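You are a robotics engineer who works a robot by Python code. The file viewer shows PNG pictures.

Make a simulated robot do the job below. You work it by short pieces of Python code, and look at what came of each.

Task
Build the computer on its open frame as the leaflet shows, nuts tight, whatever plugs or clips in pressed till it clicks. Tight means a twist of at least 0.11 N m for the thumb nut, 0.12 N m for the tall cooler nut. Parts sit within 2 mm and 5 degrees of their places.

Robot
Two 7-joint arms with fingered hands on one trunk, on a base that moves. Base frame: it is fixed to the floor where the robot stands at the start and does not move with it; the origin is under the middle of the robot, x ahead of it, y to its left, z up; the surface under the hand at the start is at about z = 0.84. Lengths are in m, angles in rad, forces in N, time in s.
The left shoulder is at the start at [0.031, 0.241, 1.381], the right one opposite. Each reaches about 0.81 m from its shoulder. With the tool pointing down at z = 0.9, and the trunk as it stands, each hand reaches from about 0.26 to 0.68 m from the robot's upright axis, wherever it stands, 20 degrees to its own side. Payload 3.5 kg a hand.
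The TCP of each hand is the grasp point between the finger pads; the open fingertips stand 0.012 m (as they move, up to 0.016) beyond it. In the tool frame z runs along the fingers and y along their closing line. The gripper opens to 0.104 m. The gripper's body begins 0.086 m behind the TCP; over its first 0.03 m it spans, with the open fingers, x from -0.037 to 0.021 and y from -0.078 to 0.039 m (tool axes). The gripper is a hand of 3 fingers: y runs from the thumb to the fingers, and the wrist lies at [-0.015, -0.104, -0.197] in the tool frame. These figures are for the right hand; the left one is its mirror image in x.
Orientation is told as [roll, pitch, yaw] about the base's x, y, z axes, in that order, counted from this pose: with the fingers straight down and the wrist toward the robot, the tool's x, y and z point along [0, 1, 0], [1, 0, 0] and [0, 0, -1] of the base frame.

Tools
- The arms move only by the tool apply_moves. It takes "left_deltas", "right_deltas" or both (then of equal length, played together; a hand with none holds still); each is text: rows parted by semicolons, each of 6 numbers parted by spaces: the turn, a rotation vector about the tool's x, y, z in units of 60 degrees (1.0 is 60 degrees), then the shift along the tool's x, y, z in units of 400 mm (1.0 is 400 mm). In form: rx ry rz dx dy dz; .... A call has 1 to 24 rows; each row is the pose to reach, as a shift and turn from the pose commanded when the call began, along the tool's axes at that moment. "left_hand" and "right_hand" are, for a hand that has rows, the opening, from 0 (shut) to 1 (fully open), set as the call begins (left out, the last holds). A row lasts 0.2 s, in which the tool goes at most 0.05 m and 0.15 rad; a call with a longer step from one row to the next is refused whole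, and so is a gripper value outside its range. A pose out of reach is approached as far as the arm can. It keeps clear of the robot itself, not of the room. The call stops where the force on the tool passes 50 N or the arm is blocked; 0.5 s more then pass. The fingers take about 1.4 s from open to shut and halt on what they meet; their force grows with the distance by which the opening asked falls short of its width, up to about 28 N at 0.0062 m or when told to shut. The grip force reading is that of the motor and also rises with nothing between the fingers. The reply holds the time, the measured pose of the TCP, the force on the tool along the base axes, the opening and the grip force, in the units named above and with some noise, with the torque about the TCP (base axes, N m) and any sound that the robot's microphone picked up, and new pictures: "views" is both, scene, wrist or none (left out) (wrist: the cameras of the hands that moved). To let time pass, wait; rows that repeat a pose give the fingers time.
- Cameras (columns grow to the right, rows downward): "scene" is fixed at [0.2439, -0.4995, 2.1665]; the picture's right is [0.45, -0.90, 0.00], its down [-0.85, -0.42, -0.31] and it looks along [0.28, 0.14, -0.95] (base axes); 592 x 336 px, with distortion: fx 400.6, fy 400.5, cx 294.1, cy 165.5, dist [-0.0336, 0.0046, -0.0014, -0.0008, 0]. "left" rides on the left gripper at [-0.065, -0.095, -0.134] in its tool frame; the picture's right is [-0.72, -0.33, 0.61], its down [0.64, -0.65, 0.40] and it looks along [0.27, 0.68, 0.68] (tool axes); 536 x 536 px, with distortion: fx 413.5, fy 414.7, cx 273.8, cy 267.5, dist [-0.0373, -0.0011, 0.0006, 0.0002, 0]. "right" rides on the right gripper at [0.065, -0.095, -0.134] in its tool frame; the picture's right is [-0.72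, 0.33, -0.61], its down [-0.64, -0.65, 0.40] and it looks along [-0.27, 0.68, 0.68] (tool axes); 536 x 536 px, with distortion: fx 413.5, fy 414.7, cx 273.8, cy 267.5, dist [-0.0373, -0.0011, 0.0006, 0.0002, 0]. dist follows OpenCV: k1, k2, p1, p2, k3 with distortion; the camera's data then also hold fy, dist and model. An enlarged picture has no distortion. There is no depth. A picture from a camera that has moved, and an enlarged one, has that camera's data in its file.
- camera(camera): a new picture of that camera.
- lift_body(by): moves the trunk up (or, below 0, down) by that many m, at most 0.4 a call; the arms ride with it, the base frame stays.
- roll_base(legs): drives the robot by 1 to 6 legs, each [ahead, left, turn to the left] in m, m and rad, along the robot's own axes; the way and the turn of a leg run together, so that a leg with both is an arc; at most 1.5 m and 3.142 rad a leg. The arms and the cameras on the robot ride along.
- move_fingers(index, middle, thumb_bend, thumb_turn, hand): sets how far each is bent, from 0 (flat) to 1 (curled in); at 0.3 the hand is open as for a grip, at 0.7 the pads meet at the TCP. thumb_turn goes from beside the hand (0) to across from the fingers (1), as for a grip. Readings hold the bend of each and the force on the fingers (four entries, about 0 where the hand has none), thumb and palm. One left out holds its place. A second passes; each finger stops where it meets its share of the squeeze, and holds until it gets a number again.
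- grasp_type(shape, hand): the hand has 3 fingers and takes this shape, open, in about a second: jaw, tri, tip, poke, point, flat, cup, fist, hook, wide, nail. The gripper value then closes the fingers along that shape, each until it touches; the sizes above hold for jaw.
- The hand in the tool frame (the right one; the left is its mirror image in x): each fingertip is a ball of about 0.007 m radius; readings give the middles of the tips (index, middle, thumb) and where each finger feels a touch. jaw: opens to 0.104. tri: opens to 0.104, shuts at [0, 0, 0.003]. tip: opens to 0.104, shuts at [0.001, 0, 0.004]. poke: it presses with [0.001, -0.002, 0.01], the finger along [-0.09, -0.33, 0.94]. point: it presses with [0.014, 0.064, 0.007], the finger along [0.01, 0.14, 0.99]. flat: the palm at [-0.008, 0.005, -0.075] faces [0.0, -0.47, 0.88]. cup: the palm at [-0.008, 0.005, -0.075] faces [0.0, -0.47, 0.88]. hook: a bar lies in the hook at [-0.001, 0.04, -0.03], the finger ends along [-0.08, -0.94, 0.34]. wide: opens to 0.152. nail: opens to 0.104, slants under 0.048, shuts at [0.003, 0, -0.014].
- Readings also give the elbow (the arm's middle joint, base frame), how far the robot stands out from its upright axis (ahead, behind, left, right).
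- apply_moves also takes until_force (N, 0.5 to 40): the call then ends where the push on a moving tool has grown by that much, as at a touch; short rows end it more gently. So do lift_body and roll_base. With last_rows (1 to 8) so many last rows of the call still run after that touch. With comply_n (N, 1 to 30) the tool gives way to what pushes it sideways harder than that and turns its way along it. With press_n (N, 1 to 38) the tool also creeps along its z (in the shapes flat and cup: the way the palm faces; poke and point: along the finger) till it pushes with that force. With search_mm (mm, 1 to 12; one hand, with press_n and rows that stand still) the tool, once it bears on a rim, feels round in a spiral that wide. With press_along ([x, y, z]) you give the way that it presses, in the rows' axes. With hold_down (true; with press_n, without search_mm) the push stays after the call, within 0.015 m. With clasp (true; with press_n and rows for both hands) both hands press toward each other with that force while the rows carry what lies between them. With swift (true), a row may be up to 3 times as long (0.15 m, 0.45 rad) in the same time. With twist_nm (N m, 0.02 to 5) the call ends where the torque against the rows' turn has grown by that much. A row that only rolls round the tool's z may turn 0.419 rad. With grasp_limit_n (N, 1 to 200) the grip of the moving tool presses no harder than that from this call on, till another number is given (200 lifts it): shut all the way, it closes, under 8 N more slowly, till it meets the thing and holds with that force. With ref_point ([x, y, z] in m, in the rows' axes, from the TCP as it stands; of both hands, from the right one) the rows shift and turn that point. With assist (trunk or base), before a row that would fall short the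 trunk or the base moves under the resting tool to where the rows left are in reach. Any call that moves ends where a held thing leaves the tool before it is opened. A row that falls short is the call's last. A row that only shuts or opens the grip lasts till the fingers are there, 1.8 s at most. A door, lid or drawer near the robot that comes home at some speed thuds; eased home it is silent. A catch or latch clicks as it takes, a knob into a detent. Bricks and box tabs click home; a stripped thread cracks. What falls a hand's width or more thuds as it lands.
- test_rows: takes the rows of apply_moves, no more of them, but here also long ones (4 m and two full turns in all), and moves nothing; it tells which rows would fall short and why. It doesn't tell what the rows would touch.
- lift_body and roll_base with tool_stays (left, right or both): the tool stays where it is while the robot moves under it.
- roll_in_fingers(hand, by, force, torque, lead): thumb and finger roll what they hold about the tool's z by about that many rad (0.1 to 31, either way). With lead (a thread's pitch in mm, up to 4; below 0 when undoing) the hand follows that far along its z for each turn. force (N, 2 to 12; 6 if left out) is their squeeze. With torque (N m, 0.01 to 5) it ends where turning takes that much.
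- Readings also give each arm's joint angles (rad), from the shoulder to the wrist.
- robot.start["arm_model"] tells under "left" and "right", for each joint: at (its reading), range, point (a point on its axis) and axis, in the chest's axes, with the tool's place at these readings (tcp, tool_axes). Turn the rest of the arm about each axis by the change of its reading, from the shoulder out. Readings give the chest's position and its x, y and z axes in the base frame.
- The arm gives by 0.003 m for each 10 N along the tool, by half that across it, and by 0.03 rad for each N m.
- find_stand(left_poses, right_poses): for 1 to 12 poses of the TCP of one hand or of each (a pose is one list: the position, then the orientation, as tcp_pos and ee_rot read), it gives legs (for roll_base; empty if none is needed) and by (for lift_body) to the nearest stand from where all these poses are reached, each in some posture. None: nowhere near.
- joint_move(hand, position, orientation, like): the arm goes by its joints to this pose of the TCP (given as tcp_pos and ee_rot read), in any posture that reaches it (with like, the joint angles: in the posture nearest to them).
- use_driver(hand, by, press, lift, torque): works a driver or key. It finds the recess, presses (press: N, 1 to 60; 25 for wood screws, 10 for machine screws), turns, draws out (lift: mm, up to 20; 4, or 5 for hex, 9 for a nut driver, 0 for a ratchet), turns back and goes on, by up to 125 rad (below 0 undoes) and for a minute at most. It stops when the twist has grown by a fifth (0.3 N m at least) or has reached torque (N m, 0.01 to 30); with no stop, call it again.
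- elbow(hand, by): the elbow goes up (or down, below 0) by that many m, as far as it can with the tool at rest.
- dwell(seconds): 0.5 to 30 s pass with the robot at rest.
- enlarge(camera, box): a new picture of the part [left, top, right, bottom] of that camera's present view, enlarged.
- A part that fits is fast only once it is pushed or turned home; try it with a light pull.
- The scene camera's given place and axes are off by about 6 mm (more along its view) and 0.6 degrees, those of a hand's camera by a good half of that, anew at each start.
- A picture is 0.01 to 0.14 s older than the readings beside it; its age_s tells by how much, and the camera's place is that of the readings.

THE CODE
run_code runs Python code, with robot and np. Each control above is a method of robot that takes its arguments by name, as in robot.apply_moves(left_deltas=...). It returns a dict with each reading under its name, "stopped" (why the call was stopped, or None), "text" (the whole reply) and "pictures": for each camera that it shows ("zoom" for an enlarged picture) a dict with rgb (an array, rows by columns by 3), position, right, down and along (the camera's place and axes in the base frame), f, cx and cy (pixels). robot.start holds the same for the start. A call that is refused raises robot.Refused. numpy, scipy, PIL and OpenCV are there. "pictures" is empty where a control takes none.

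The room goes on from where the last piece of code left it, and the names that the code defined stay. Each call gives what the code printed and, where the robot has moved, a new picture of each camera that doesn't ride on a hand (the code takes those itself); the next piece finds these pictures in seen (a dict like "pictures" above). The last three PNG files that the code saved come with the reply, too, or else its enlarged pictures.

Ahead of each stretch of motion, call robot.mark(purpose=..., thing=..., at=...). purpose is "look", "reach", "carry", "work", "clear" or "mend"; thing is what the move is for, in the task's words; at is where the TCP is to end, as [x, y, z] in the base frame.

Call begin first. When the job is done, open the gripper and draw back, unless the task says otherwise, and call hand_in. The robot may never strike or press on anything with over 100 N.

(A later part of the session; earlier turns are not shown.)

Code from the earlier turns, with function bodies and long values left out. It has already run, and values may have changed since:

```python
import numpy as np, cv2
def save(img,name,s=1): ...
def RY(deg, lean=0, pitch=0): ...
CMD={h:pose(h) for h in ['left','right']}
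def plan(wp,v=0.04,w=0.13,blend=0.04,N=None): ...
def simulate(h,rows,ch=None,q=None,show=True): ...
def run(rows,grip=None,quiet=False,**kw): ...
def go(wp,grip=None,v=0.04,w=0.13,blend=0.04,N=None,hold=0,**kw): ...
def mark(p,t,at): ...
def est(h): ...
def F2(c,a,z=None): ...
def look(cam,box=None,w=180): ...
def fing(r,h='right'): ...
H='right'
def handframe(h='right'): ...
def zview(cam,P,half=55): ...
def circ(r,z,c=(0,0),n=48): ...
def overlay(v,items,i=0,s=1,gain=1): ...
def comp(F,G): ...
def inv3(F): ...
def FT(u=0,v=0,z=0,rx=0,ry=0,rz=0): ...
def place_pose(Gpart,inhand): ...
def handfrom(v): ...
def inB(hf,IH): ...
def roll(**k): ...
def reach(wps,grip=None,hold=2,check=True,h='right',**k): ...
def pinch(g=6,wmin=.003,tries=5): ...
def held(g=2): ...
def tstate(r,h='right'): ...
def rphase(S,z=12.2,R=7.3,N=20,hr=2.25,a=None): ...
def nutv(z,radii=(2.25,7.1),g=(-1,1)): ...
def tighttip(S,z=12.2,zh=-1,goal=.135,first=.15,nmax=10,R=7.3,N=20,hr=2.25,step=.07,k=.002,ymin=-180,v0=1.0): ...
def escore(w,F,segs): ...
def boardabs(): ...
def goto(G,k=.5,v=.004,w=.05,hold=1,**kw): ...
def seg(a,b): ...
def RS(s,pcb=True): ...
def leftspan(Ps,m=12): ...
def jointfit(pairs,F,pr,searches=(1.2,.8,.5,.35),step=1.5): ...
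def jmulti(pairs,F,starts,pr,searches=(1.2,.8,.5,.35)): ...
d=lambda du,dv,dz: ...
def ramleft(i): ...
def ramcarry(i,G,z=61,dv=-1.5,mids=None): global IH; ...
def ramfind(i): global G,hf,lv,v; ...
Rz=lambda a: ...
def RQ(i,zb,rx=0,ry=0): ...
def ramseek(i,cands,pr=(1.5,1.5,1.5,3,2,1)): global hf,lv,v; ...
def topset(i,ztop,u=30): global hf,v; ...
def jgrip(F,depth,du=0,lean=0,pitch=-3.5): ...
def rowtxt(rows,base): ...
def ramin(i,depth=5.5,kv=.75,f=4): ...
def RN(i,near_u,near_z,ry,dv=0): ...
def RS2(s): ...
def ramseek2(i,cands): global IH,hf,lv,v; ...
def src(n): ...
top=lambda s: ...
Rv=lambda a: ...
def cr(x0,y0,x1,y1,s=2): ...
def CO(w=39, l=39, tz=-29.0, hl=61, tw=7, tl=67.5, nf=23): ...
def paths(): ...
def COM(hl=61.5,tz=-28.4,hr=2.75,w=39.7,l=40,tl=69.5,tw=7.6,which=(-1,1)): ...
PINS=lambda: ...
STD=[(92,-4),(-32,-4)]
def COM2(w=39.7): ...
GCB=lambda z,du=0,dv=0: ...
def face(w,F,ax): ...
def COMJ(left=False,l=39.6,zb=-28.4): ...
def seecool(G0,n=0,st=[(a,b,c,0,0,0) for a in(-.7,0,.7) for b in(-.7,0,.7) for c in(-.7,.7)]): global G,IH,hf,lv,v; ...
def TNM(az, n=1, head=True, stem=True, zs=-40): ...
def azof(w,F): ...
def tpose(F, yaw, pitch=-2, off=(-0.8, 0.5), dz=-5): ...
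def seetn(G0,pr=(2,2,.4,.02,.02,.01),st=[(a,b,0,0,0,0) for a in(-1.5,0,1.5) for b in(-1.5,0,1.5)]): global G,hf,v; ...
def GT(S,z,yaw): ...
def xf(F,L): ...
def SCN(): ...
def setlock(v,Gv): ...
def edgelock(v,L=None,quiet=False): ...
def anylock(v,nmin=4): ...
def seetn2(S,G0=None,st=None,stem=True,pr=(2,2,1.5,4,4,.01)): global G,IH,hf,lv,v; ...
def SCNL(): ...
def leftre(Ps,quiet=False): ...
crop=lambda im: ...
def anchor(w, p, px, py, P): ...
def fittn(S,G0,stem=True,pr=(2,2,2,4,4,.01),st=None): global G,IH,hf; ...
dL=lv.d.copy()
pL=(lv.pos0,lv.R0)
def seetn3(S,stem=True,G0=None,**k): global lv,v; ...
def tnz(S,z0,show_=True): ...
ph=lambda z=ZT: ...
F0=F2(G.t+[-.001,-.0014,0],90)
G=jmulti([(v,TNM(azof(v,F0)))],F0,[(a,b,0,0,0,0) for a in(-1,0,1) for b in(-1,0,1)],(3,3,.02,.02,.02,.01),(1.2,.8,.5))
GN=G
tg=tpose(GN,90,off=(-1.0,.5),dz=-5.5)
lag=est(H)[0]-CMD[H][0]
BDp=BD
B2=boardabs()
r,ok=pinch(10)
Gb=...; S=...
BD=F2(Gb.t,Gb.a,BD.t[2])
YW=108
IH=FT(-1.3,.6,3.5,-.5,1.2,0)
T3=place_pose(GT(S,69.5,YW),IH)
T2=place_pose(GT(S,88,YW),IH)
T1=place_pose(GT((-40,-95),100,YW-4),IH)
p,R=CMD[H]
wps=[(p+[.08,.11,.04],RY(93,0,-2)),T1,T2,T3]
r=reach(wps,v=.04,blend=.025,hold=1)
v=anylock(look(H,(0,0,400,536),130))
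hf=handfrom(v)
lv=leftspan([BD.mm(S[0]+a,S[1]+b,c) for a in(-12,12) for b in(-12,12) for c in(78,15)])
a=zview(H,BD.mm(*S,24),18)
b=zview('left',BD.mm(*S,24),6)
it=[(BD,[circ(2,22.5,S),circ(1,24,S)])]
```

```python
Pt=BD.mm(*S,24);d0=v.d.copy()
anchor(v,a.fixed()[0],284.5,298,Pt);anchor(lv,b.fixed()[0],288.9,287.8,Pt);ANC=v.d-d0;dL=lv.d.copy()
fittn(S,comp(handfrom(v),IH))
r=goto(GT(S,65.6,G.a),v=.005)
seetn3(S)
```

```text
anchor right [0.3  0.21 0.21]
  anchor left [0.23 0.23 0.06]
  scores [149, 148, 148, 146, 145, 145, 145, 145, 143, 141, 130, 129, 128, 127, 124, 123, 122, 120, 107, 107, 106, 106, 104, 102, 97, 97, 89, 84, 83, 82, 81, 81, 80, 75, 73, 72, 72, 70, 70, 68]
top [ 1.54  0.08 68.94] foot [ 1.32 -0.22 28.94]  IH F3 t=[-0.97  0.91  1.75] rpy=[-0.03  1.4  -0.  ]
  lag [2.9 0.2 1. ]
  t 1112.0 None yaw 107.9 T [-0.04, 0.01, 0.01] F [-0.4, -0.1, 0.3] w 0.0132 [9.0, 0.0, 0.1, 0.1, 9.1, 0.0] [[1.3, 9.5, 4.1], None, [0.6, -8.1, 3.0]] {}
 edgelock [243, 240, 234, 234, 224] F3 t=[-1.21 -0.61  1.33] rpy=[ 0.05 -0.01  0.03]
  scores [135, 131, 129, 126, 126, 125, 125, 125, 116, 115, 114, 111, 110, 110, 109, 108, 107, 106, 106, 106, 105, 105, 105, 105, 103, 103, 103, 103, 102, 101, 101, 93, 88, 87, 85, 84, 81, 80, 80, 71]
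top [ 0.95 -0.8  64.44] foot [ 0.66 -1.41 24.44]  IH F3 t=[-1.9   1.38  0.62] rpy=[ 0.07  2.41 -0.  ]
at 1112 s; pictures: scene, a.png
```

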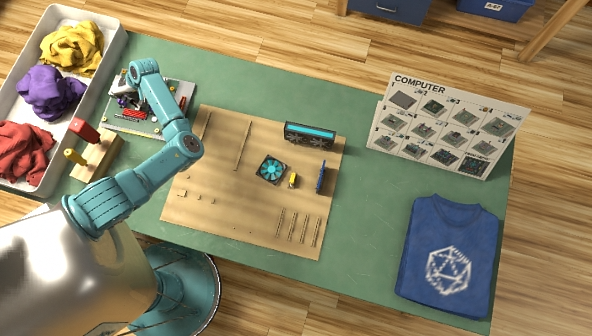

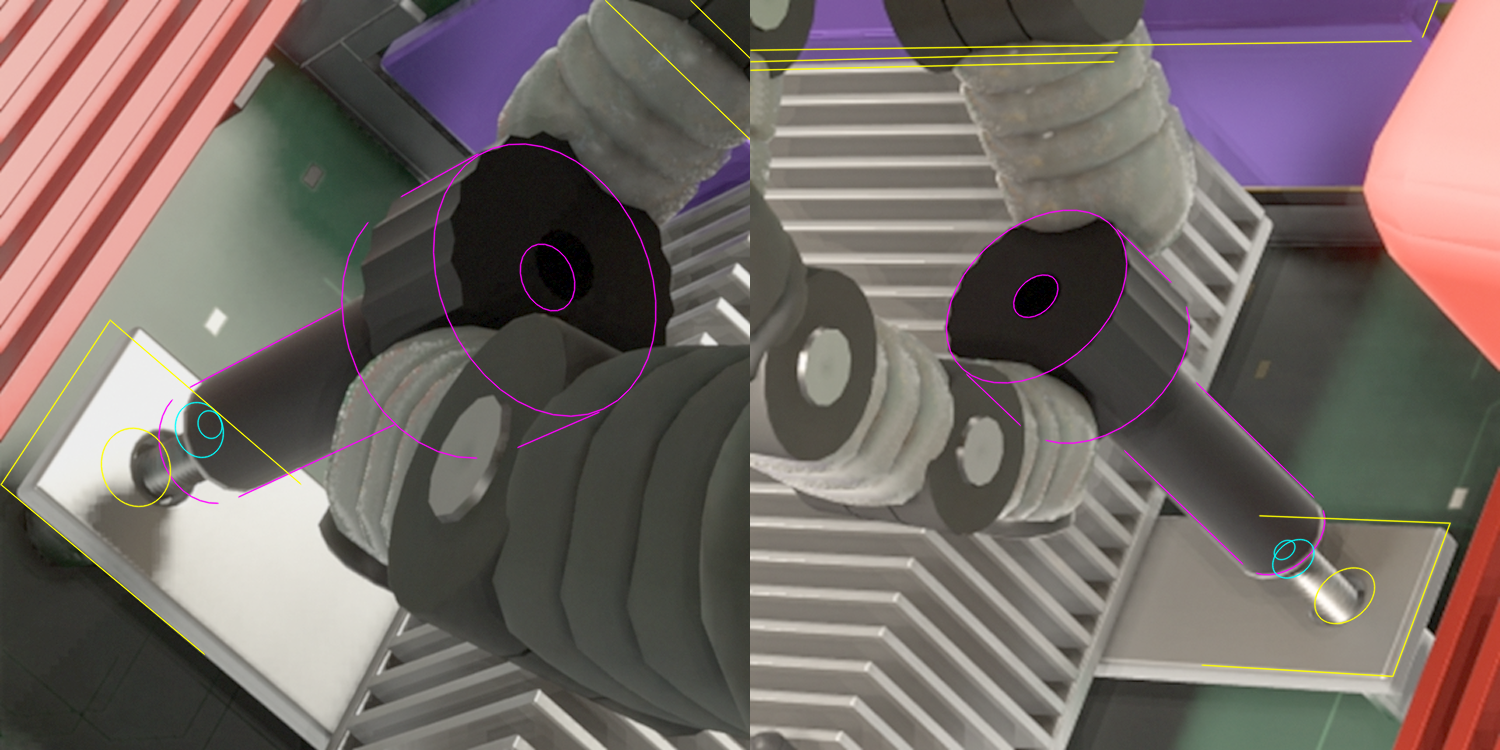

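```python
aa=a;aa.d=aa.d+ANC
TABM=[circ(2.85,0),seg((-7.9,-7.9,0),(-7.9,7.9,0)),seg((-7.9,7.9,0),(8,7.9,0)),seg((-7.9,-7.9,0),(16,-7.9,0))]
FTB=jmulti([(aa,TABM)],comp(BD,FT(-32,-4.5,15.2,rz=.7)),[(a_,b_,0,0,0,0) for a_ in(-.7,0,.7) for b_ in(-.7,0,.7)],(1,1,.02,.02,.02,.3),(.8,.5,.35));print(comp(inv3(BD),FTB))
TABL=xf(comp(inv3(BD),FTB),TABM)
def tablock(v,L=None):
    L=L or TABL;v.d=np.zeros(6);R_=[]
    for s in[(a,b,0,0,0,0) for a in(-2,-1,0,1,2) for b in(-2,-1,0,1,2)]:
        G_=jointfit([(v,L)],comp(BD,FT(*s)),(1.5,1.5,.3,.02,.02,.03),(1.2,.7,.4),step=.8);R_.append((escore(v,G_,L),G_))
    R_.sort(key=lambda a:-a[0]);Gv=R_[0][1];print(' tablock',[round(a[0]) for a in R_[:5]],comp(inv3(BD),Gv));v.lm=[];return setlock(v,Gv)
def seetn4(S,G0=None,**k):
    global v,lv
    v=tablock(look(H,(90,260,260,440),90));G0=G0 or comp(handfrom(v),IH)
    lv=leftspan([G0.mm(a,b,c) for a in(-12,12) for b in(-12,12) for c in(5,-45)]);lv.pos0,lv.R0,lv.d=pL[0],pL[1],dL
    fittn(S,G0,True,**k)
IH=FT(-.97,.91,1.75,0,1.4,0)
seetn4(S,st=[(a,b,z,0,0,0) for a in(-.7,.7) for b in(-.7,.7) for z in(-.7,.7)])
```

```text
scores [35, 35, 35, 35, 35, 33, 23, 20, 15]
F3 t=[-32.29  -3.94  15.2 ] rpy=[ 0.   -0.    0.67]
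 tablock [42, 39, 39, 39, 39] F3 t=[ 1.01 -0.51 -0.05] rpy=[-0.  0. -0.]
  scores [132, 130, 130, 129, 128, 127, 127, 125]
top [-0.86  0.26 66.33] foot [-1.03 -0.18 26.33]  IH F3 t=[-0.51  0.55  1.32] rpy=[-0.11  2.23  0.  ]
at 1112 s; pictures: a.png
```

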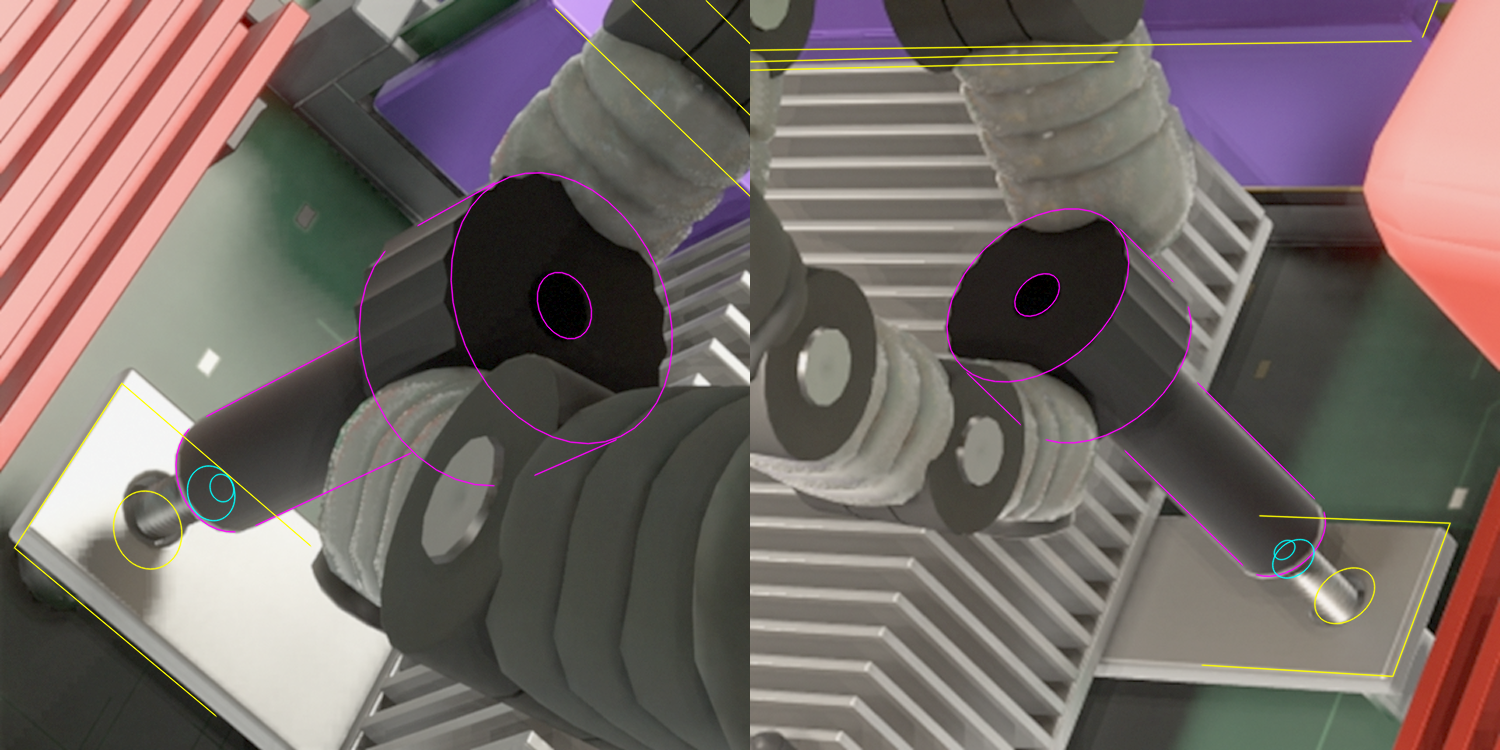

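```python
a=zview(H,BD.mm(*S,23),20);a.d=v.d;b=zview('left',BD.mm(*S,22),6);b.pos0,b.R0,b.d=lv.pos0,lv.R0,lv.d
def studm(w,S):
    az=np.radians(azof(w,comp(BD,FT(*S,20))));return [seg((S[0]-e*2*np.sin(az),S[1]+e*2*np.cos(az),15),(S[0]-e*2*np.sin(az),S[1]+e*2*np.cos(az),22.5)) for e in(-1,1)]+[circ(1,24,S)]
save(np.hstack([overlay(a,[(G,TNM(azof(a,G))),(BD,studm(a,S)),(BD,TABL)],gain=1.5),crop(overlay(b,[(G,TNM(azof(b,G))),(BD,studm(b,S)),(BD,TABL)],gain=1.5))]),'a.png')
```

```text
at 1112 s; pictures: a.png
```

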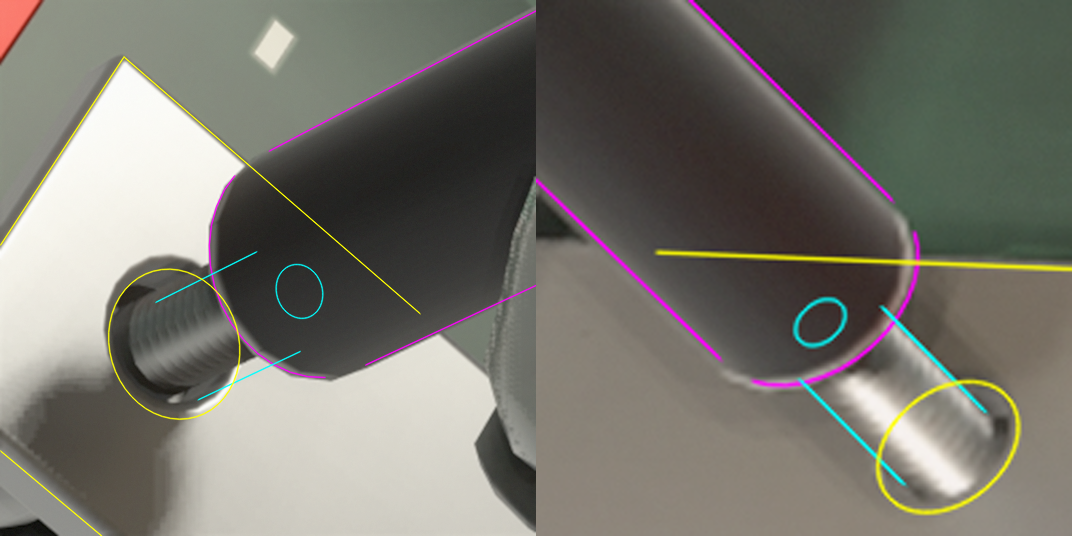

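```python
p,R=CMD[H];print((est(H)[0]-p)*1e3)
r=run({H:[(p+d(.95,.35,-.6),R),(p+d(.95,.35,-1.4),R),(p+d(.95,.35,-1.4),R)]},quiet=True);tstate(r)
seetn4(S,st=[(a,b,z,0,0,0) for a in(-.7,.7) for b in(-.7,.7) for z in(-.7,.7)])
def closeup(S,z=22):
    a=zview(H,BD.mm(*S,z+1),20);a.d=v.d;b=zview('left',BD.mm(*S,z),6);b.pos0,b.R0,b.d=lv.pos0,lv.R0,lv.d
    save(np.hstack([overlay(a,[(G,TNM(azof(a,G))),(BD,studm(a,S)),(BD,TABL)],gain=1.5),crop(overlay(b,[(G,TNM(azof(b,G))),(BD,studm(b,S)),(BD,TABL)],gain=1.5))]),'a.png')
closeup(S)
```

```text
[ 0.8508 -0.689   1.1062]
  t 1112.7 None yaw 108.0 T [-0.01, -0.01, -0.01] F [0.0, 0.1, 0.1] w 0.0132 [9.0, 0.1, 0.0, 0.1, 9.0, 0.1] [[1.0, 9.4, 3.4], None, [0.1, -7.9, 2.8]] {}
 tablock [39, 39, 39, 38, 38] F3 t=[ 1.45 -0.54 -0.02] rpy=[ 0.  0. -0.]
  scores [151, 149, 148, 143, 143, 142, 139, 138]
top [ 0.81  0.37 63.51] foot [-0.51  0.53 23.53]  IH F3 t=[-1.43  0.4   1.05] rpy=[1.36 1.26 0.  ]
at 1113 s; pictures: scene, a.png
```

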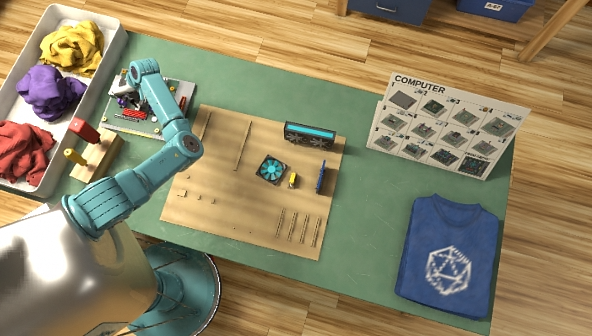

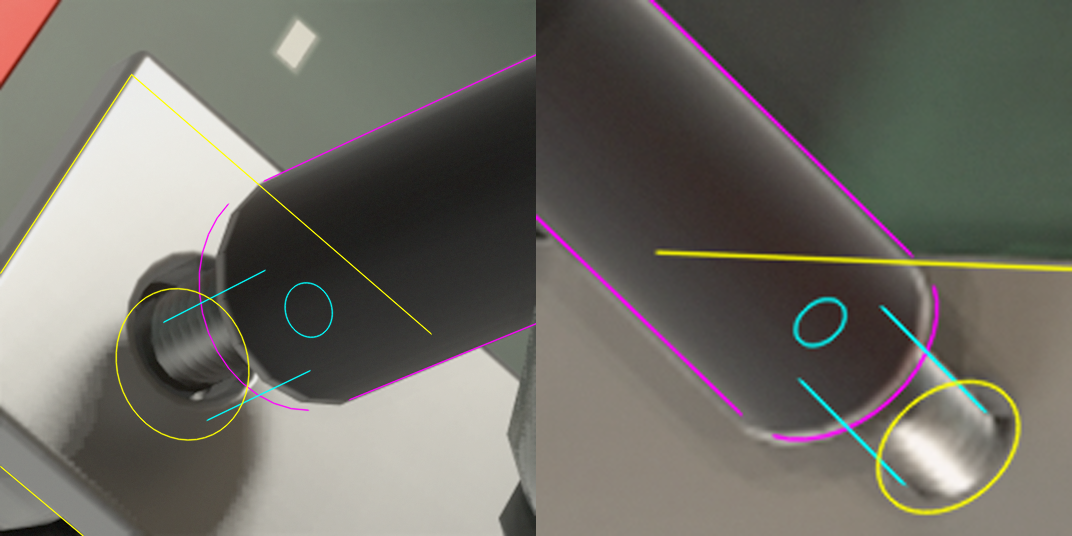

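```python
p,R=CMD[H]
W=[(p+d(-.3,.15,-z),R) for z in(1.2,2.4,3.6,4.8,6,7)]
r=run({H:W},until_force=2,quiet=True);tstate(r)
zt,w=tnz(S,58.5)
F=GT(S,zt,0);b=zview('left',F.mm(0,0,-18),22);b.pos0,b.R0,b.d=w.pos0,w.R0,w.d
a=zview(H,F.mm(0,0,-20),55)
save(np.hstack([overlay(a,[],gain=1.6),overlay(b,[(F,TNM(azof(b,F)))],gain=1.6)]),'a.png')
```

```text
t 1115.1 stopped in row 6 (right hand): the force on the tool changed by as much as was asked; the commanded pose now lies on the row's line, as far along as the tool got yaw 107.9 T [-0.01, 0.02, 0.0] F [1.2, -1.0, 0.4] w 0.0113 [9.2, 0.0, 0.1, 0.0, 10.1, 0.0] [[0.9, 8.1, 3.4], None, [0.4, -7.8, 2.7]] {}
  left: top z [(56, np.float64(58.3)), (56, np.float64(58.2)), (52, np.float64(58.4)), (52, np.float64(58.1))]
at 1115 s; pictures: scene, a.png
```

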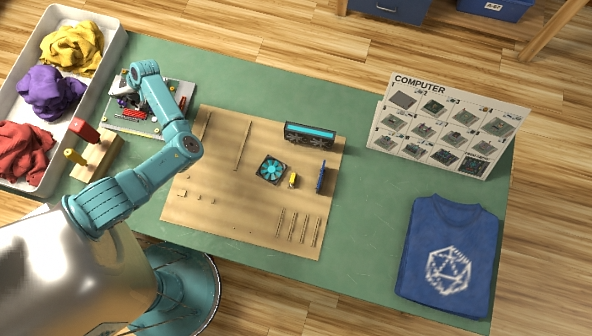

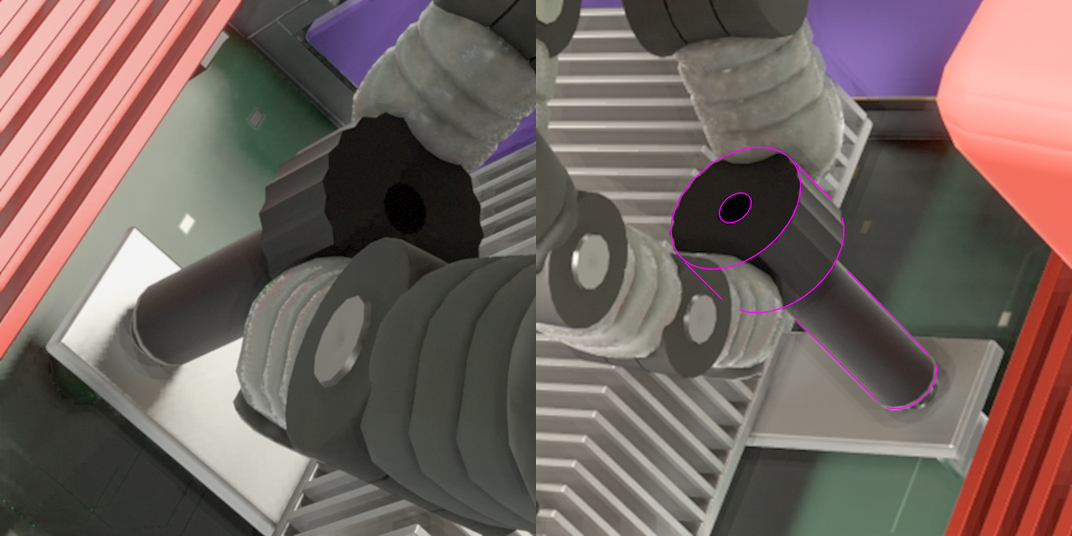

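```python
mark('work','tall cooler nut',BD.mm(*S,54))
r=run({H:[CMD[H]]},grip={H:.215},quiet=True);tstate(r)
zt,w=tnz(S,58.3);print(nutv(1.5,(2.15,8.7)))
r=roll(by=21,lead=.65,force=6)
zt,w=tnz(S,56.2);print(nutv(1.5,(2.15,8.7)))
F=GT(S,zt,0);b=zview('left',F.mm(0,0,-18),22);b.pos0,b.R0,b.d=w.pos0,w.R0,w.d
a=zview(H,F.mm(0,0,-20),55)
save(np.hstack([overlay(a,[],gain=1.6),overlay(b,[(F,TNM(azof(b,F)))],gain=1.6)]),'a.png')
```

```text
t 1116.6 None yaw 107.9 T [0.0, 0.01, 0.02] F [-0.5, -0.2, -0.1] w 0.0205 [0.0, 0.0, 0.0, 0.1, 0.1, 0.0] [] {}
  left: top z [(70, np.float64(58.3)), (67, np.float64(58.4)), (64, np.float64(58.2)), (63, np.float64(58.5))]
(-2.92, 1.32, 0.9026060642529019)
t 1174.3 stopped None {}
  right [0.5778 0.2783 0.9177] [  0.5  -1.5 107.9] F [0.9, 0.4, 0.3] T [0.01, -0.01, 0.0] w 0.0197 g 0.0 el [0.4599, -0.0461, 1.0966]
    [0.62, 0.96, 0.64, 1.0] [[0.005, 0.017, 0.004], [-0.0084, -0.0026, -0.0523], [-0.0026, -0.0176, 0.0026]] [0.0, 0.1, 0.0, 0.0, 0.0, 0.1] None
['fingers rolled: 20.961', 'strokes: 28']
  left: top z [(59, np.float64(55.4)), (59, np.float64(55.5)), (57, np.float64(55.6)), (50, np.float64(55.3))]
(-3.08, 1.24, 0.8615263672724968)
at 1174 s; pictures: scene, a.png
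```

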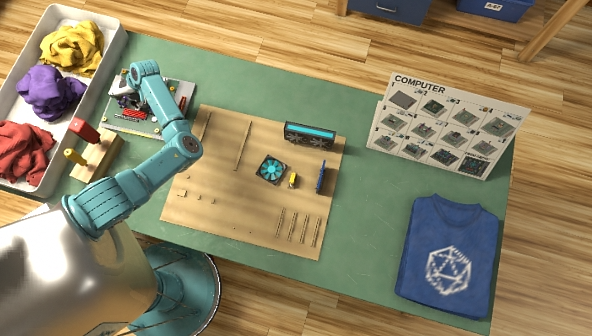

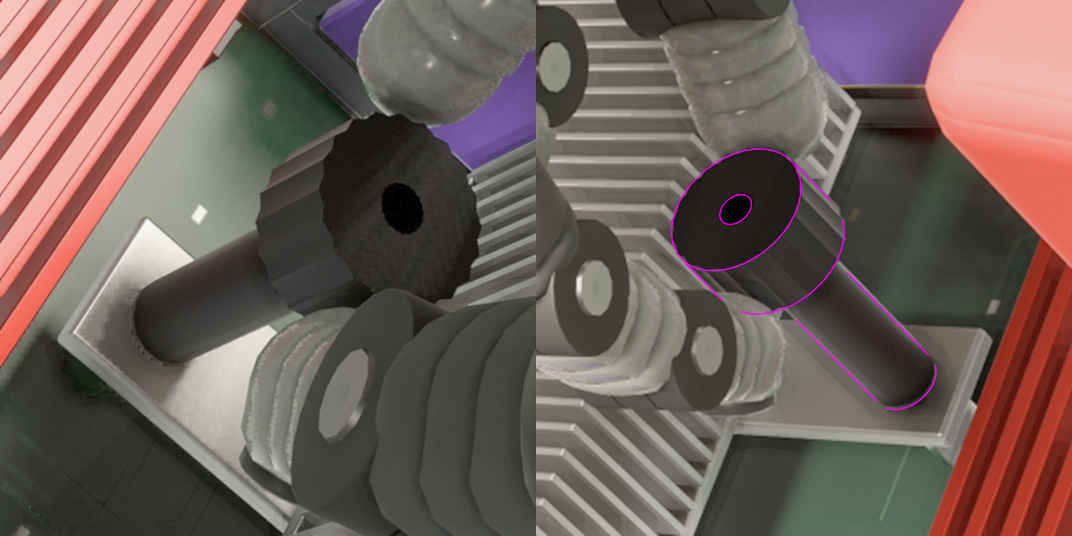

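```python
r=roll(by=6,force=12)
zt,w=tnz(S,55.2);print(nutv(1.,(2.15,8.7)))
F=GT(S,zt,0);b=zview('left',F.mm(0,0,-18),22);b.pos0,b.R0,b.d=w.pos0,w.R0,w.d
a=zview(H,F.mm(0,0,-20),55)
save(np.hstack([overlay(a,[],gain=1.6),overlay(b,[(F,TNM(azof(b,F)))],gain=1.6)]),'a.png')
```

```text
t 1185.4 stopped it turns too hard, or the strokes slip, at about 0.12 N m {}
  right [0.5778 0.2782 0.9177] [  0.5  -1.5 107.9] F [0.7, -0.5, 0.0] T [0.03, 0.01, 0.01] w 0.0204 g 0.1 el [0.4599, -0.0461, 1.0966]
    [0.61, 0.95, 0.62, 1.0] [[-0.0004, 0.0184, 0.0041], [-0.0079, -0.0034, -0.0513], [-0.0004, -0.0191, 0.0033]] [0.0, 0.0, 0.0, 0.0, 0.1, 0.0] None
['fingers rolled: 2.583', 'strokes: 4', 'stopped: it turns too hard, or the strokes slip, at about 0.12 N m']
  left: top z [(73, np.float64(55.5)), (70, np.float64(55.6)), (65, np.float64(55.4)), (63, np.float64(55.7))]
(-2.76, 1.08, 0.8895722729993836)
at 1185 s; pictures: scene, a.png
```

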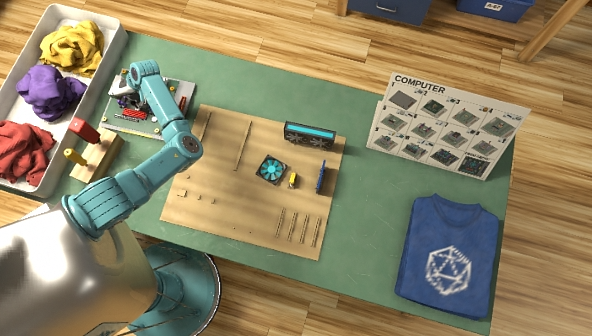

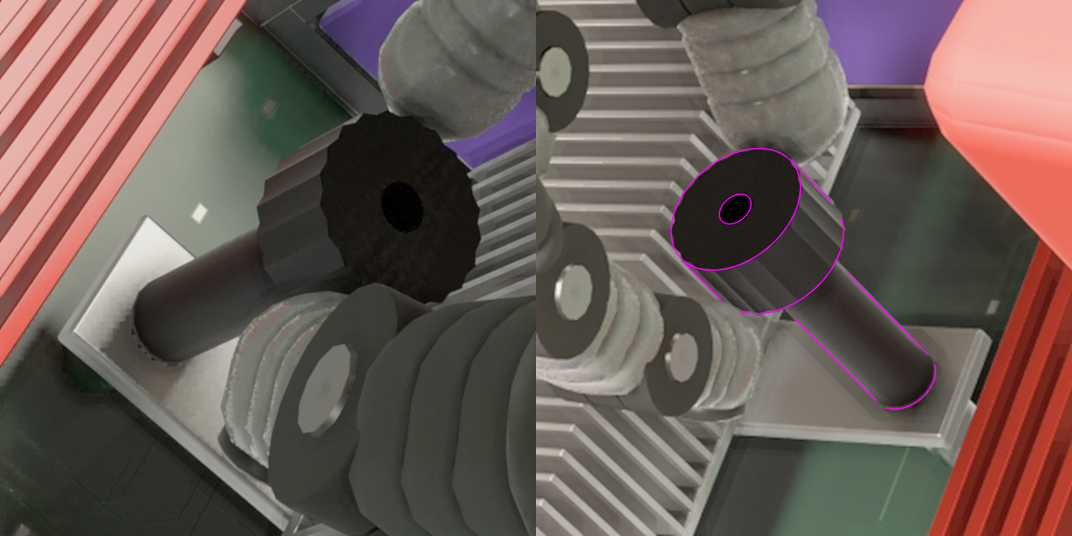

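```python
ZT=55.5;ph=lambda z=ZT:rphase(S,z,8.9,20,2.15);print(ph())
hf=handframe();p,R=CMD[H]
r=run({H:[(p+hf.R@np.array([-1.7,.1,-.7])/1e3,R)]},grip={H:0},grasp_limit_n=18,quiet=True);tstate(r)
if not held(12): r,ok=pinch(18)
print(ph())
hist=tighttip(S,z=ZT,zh=1.6,goal=.145,first=.24,nmax=4,R=8.9,N=20,hr=2.15,ymin=62);save(zview(H,BD.mm(*S,50),70).fixed()[0]['rgb'],'a.png')
```

```text
(4.45, 0.17, 8.64, 292)
  t 1186.1 None yaw 108.0 T [0.01, -0.03, 0.04] F [-0.6, 1.7, -0.1] w 0.0107 [5.8, 0.0, 0.0, 0.1, 3.3, 0.1] [[0.4, 8.3, 5.2], None, [-0.3, -8.4, 3.3]] {}
t 1186.8 stopped None {}
  right [0.5794 0.2767 0.9164] [  0.4  -1.7 108. ] F [0.5, 2.2, 1.0] T [0.04, -0.04, -0.05] w 0.0112 g 18.2 el [0.4606, -0.0473, 1.0989]
    [0.65, 0.97, 0.65, 1.0] [[0.0016, 0.0123, 0.0037], [-0.0093, -0.0024, -0.0536], [0.001, -0.0128, 0.0031]] [17.0, 0.0, 0.0, 0.0, 14.8, 0.0] [[0.0018, 0.008, 0.0042], None, [-0.0006, -0.0078, 0.0038]]
(5.0, 0.16, 8.6, 199)
   start -1.2 1.6
  t 1188.0 None yaw 94.4 T [0.04, 0.01, 0.02] F [0.2, 2.6, 0.0] w 0.0111 [18.1, 0.1, 0.0, 0.0, 15.2, 0.0] [[1.4, 8.5, 4.1], None, [-0.4, -8.5, 1.7]] {}
     on nut 0.021 Ftool [-0.4  2.6  0.1] at -0.9 0.6 turned 0.8 total 0.8 (4.25, 0.16, 8.59, 177)
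  t 1188.5 None yaw 90.4 T [0.01, 0.0, 0.11] F [0.2, 3.9, -0.9] w 0.0112 [19.5, 0.0, 0.1, 0.1, 15.6, 0.0] [[1.4, 9.3, 4.5], None, [-0.1, -8.2, 1.8]] {}
     on nut 0.112 Ftool [-0.2  3.9  1. ] at -0.8 0.4 turned 0.6 total 1.4 (3.62, 0.18, 8.67, 167)
  t 1189.0 None yaw 86.3 T [0.05, 0.01, 0.11] F [-1.0, 3.1, 0.6] w 0.0113 [19.5, 0.1, 0.0, 0.1, 16.3, 0.0] [[0.1, 8.7, 4.2], None, [-1.2, -8.2, 2.4]] {}
     on nut 0.112 Ftool [ 1.2  3.  -0.5] at -0.9 0.4 turned 0.6 total 2.0 (3.05, 0.16, 8.6, 191)
  t 1189.7 None yaw 82.5 T [0.06, 0.01, 0.11] F [0.0, 3.3, 0.5] w 0.0113 [19.6, 0.1, 0.0, 0.0, 16.9, 0.0] [[1.1, 8.9, 3.9], None, [-0.6, -8.7, 1.6]] {}
     on nut 0.112 Ftool [ 0.4  3.3 -0.4] at -1.1 0.6 turned 3.5 total 5.5 (-0.48, 0.17, 8.54, 191)
  estimate 0.116
at 1190 s; pictures: scene, a.png
```

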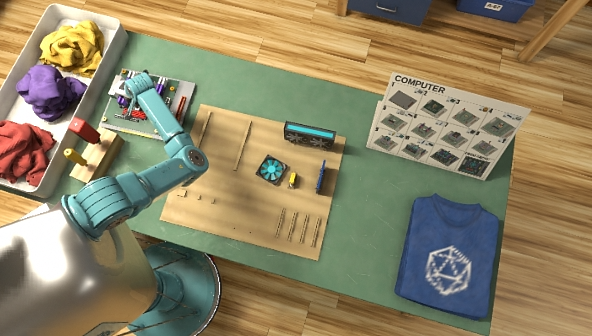

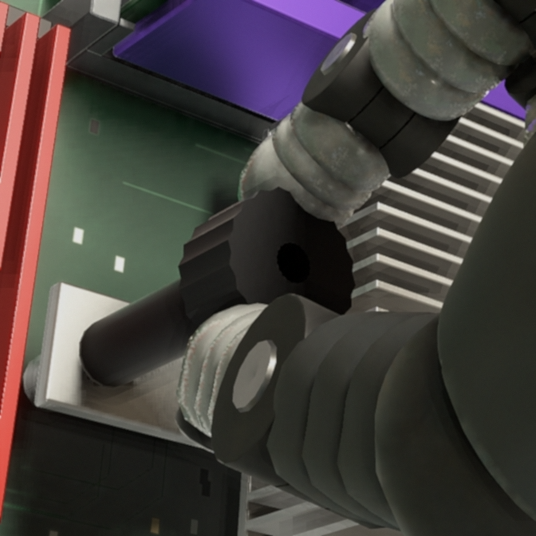

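```python
hist=tighttip(S,z=ZT,zh=1.6,goal=.15,first=.07,nmax=4,R=8.9,N=20,hr=2.15,ymin=60);save(zview(H,BD.mm(*S,50),70).fixed()[0]['rgb'],'a.png')
```

```text
start -1.1 0.6
  t 1190.3 None yaw 78.6 T [0.01, 0.02, 0.16] F [0.0, 3.5, 0.1] w 0.011 [19.7, 0.0, 0.0, 0.0, 16.9, 0.0] [[1.2, 8.5, 4.1], None, [0.7, -8.1, 2.2]] {}
     on nut 0.165 Ftool [0.7 3.4 0. ] at -1.3 1.2 turned 5.5 total 5.5 (-5.91, 0.17, 8.67, 180)
  t 1190.8 None yaw 74.5 T [0.01, -0.01, 0.11] F [-0.1, 2.9, -0.1] w 0.0112 [19.9, 0.1, 0.0, 0.1, 17.3, 0.0] [[1.5, 8.8, 3.8], None, [1.5, -8.9, 2.5]] {}
     on nut 0.115 Ftool [0.9 2.8 0.2] at -1.2 1.6 turned 4.0 total 9.4 (8.11, 0.17, 8.65, 188)
  t 1191.4 None yaw 70.6 T [-0.01, 0.04, 0.19] F [-0.1, 3.1, 0.2] w 0.0112 [19.6, 0.0, 0.0, 0.0, 17.2, 0.0] [[1.0, 10.0, 4.1], None, [2.3, -9.2, 2.5]] {}
     on nut 0.198 Ftool [ 1.1  2.9 -0.1] at -1.6 2.2 turned 4.6 total 14.1 (3.46, 0.16, 8.62, 170)
  estimate 0.168
at 1191 s; pictures: scene, a.png
```

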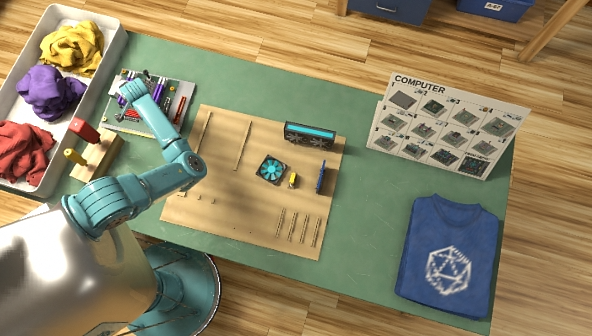

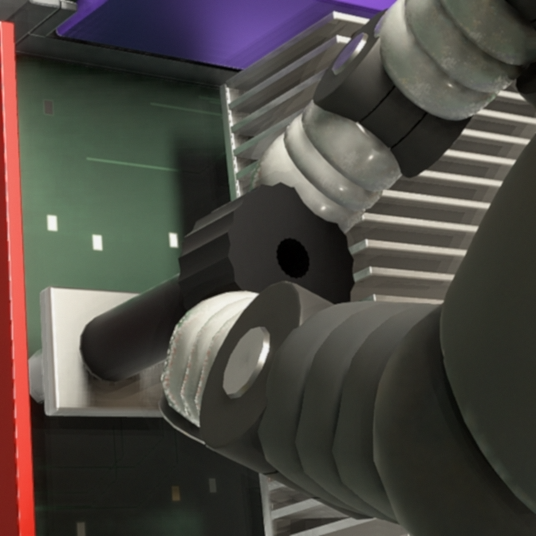

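```python
mark('clear','tall cooler nut',BD.mm(*S,80))
p,R=CMD[H]
r=run({H:[(p,R)]},grip={H:.3},grasp_limit_n=200,quiet=True);tstate(r);print(ph())
r=go({H:[(p+[0,0,.022],R)]},v=.02,quiet=True);tstate(r)
v=anylock(look(H,(0,0,536,536),130));hf=handfrom(v)
l2=leftspan([BD.mm(u,x,z) for u in(-45,100) for x in(-70,66) for z in(10,45)],4);l2.pos0,l2.R0,l2.d=pL[0],pL[1],dL
Gb=jmulti([(l2,SCNL())],BD,[(a,b,0,0,0,0) for a in(-1,0,1) for b in(-1,0,1)],(2,2,.02,.02,.02,.5),(1.4,.8,.5));print(comp(inv3(BD),Gb))
a=zview(H,BD.mm(-33,-61,22),55);a.d=v.d;b=zview('left',BD.mm(-15,-61,22),20);b.pos0,b.R0,b.d=pL[0],pL[1],dL
it=lambda s:[(RQ(2,.7),RS(s)),(RQ(3,.7),RS(s))]
save(np.hstack([overlay(a,it(1),gain=1.6,s=1.4),overlay(b,it(1),gain=1.6,s=1.4)]),'a.png')
```

```text
t 1192.9 None yaw 70.1 T [0.0, -0.02, 0.02] F [0.0, 0.5, 0.3] w 0.0341 [0.0, 0.0, 0.0, 0.0, 0.0, 0.1] [] {}
(4.38, 0.17, 8.68, 291)
  t 1193.8 None yaw 70.1 T [0.02, 0.01, 0.01] F [0.0, -0.9, 0.0] w 0.0342 [0.0, 0.0, 0.0, 0.0, 0.1, 0.1] [] {}
 lock right n 2 / 3 med 0.061 board off [ 0.6  0.4 -0.3] 0.09
 edgelock [431, 431, 427, 424, 416] F3 t=[-1.15  0.05  1.55] rpy=[-0.03  0.17 -0.05]
  scores [303, 300, 298, 291, 289, 287, 263, 257, 254]
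F3 t=[ 0.42 -0.97  0.  ] rpy=[-0.01  0.    0.07]
at 1194 s; pictures: scene, a.png
```

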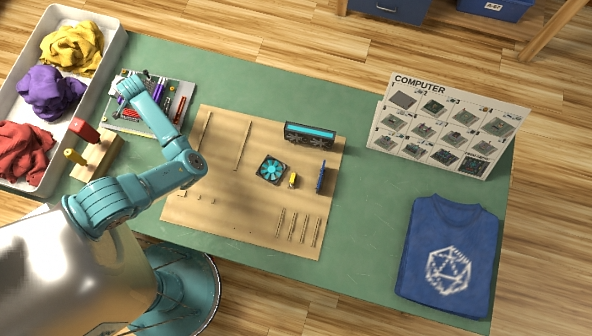

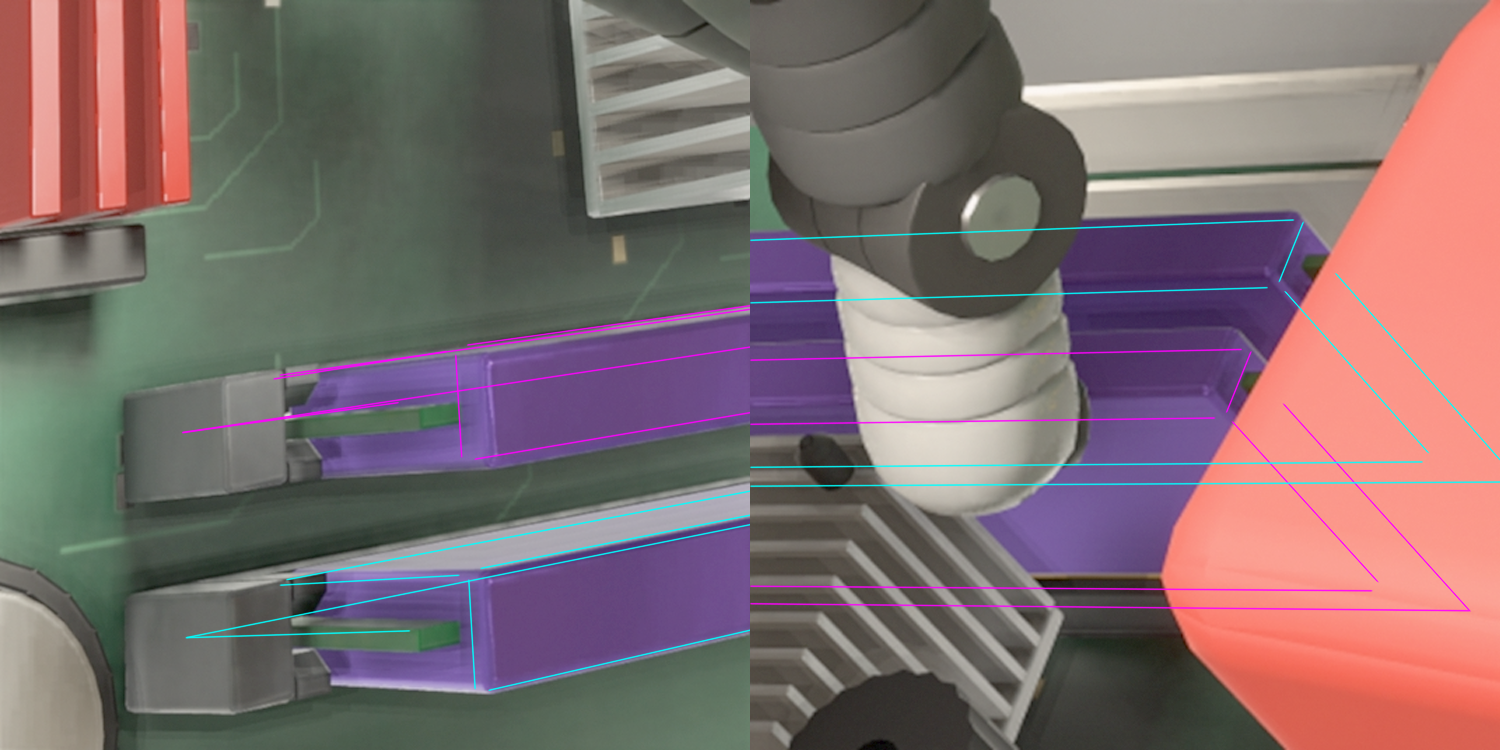

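```python
BD=F2(Gb.t,Gb.a,BD.t[2])
mark('mend','fourth memory stick',BD.mm(-24,-55,47))
p,R=CMD[H];Rn=RY(BD.a+8,0,0)
P=BD.mm(-23,-55.6,52.5)
wps=[(BD.mm(-28,-40,74),RY(40)),(BD.mm(-23,-55.6,64),Rn),(P,Rn)]
rows=plan({H:wps},.02,.13,.012);simulate(H,rows[H])
```

```text
right rows 9 err 0.0001 margin 0.53 clear 0.036 red row 6 elbow [ 0.3697 -0.0559  1.0321] q [ 0.15  0.37  0.11  1.85 -0.02 -1.45  0.65]
at 1194 s; pictures: none, as the robot has not moved
```

```python
r=go({H:wps},grip={H:0.0},v=.02,blend=.012,hold=1,grasp_limit_n=8,quiet=True);tstate(r);fing(r)
v=anylock(look(H,(0,0,536,536),130));hf=handfrom(v);print(comp(inv3(BD),hf))
a=zview(H,hf.t-[0,0,.012],55);a.d=v.d;b=zview('left',hf.t-[0,0,.012],20);b.pos0,b.R0,b.d=pL[0],pL[1],dL
save(np.hstack([overlay(a,it(1),gain=1.6,s=1.4),overlay(b,it(1),gain=1.6,s=1.4)]),'a.png')
```

```text
t 1196.3 None yaw 21.3 T [-0.01, 0.01, 0.0] F [0.0, 0.7, 0.5] w 0.0 [0.0, 0.1, 0.0, 0.1, 0.1, 0.1] [] {}
    [0.69, 0.96, 0.7, 1.0] [[0.0013, 0.003, 0.0044], [-0.0085, -0.0023, -0.0518], [-0.0009, -0.0065, 0.0028]] [0.0, 0.1, 0.0, 0.1, 0.1, 0.1] None
 lock right n 3 / 3 med 0.091 board off [-0.2  1.4 -0.7] 0.06
 edgelock [386, 381, 379, 366, 320] F3 t=[-0.76  1.16  1.05] rpy=[-0.08  0.04  0.05]
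F3 t=[-21.69 -56.79  49.68] rpy=[ 0.07 -0.21  8.13]
at 1197 s; pictures: scene, a.png
```

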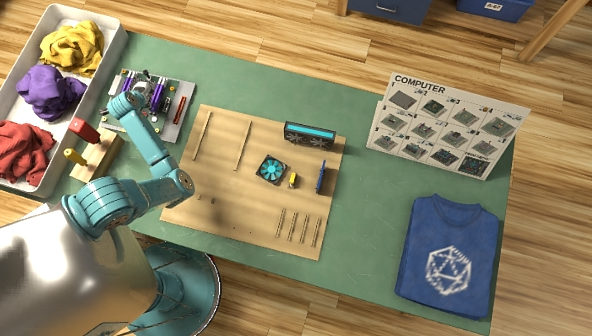

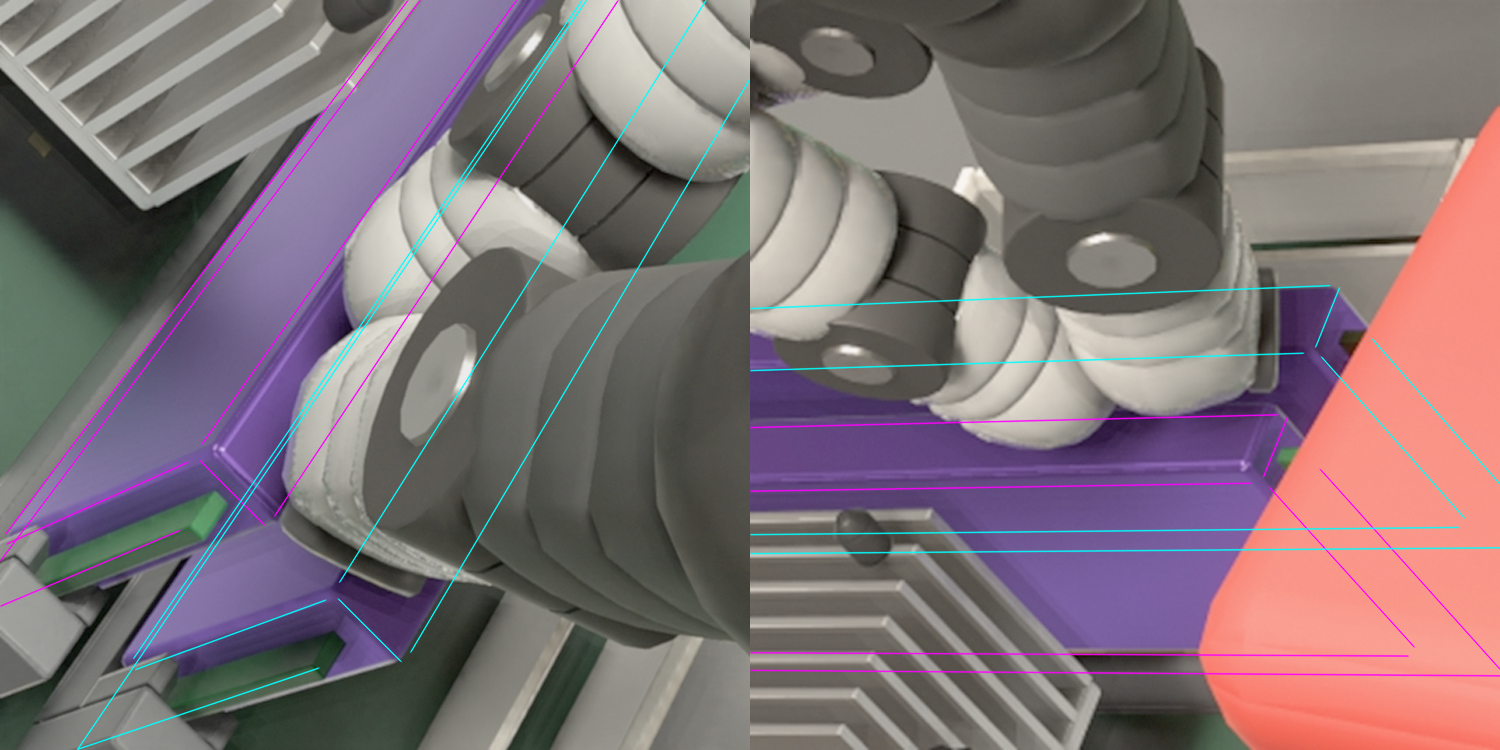

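```python
p,R=CMD[H]
W=[(p+d(1,1.0,-z),R) for z in(.7,2.2,3.7,5.2,6.7,8.2,9.5)]
r=run({H:W},until_force=13,quiet=True);tstate(r)
v=anylock(look(H,(0,0,536,536),130));hf=handfrom(v);print(comp(inv3(BD),hf))
a=zview(H,BD.mm(-30,-60,28),55);a.d=v.d;b=zview('left',BD.mm(-20,-58,28),20);b.pos0,b.R0,b.d=pL[0],pL[1],dL
save(np.hstack([overlay(a,it(1),gain=1.6,s=1.4),overlay(b,it(1),gain=1.6,s=1.4)]),'a.png')
```

```text
t 1198.5 None yaw 21.3 T [-0.02, 0.15, 0.03] F [-4.4, -1.4, 8.8] w 0.0 [0.1, 0.0, 0.0, 0.1, 14.4, 0.1] [None, None, [0.3, -8.8, 9.6]] {}
 lock right n 3 / 3 med 0.081 board off [-1.   1.6 -0.8] 0.05
 edgelock [359, 359, 358, 328, 319] F3 t=[-0.76  0.66 -0.72] rpy=[-0.01 -0.09  0.21]
F3 t=[-22.44 -55.16  47.24] rpy=[ 0.22 -0.12  8.04]
at 1208 s; pictures: scene, a.png
```

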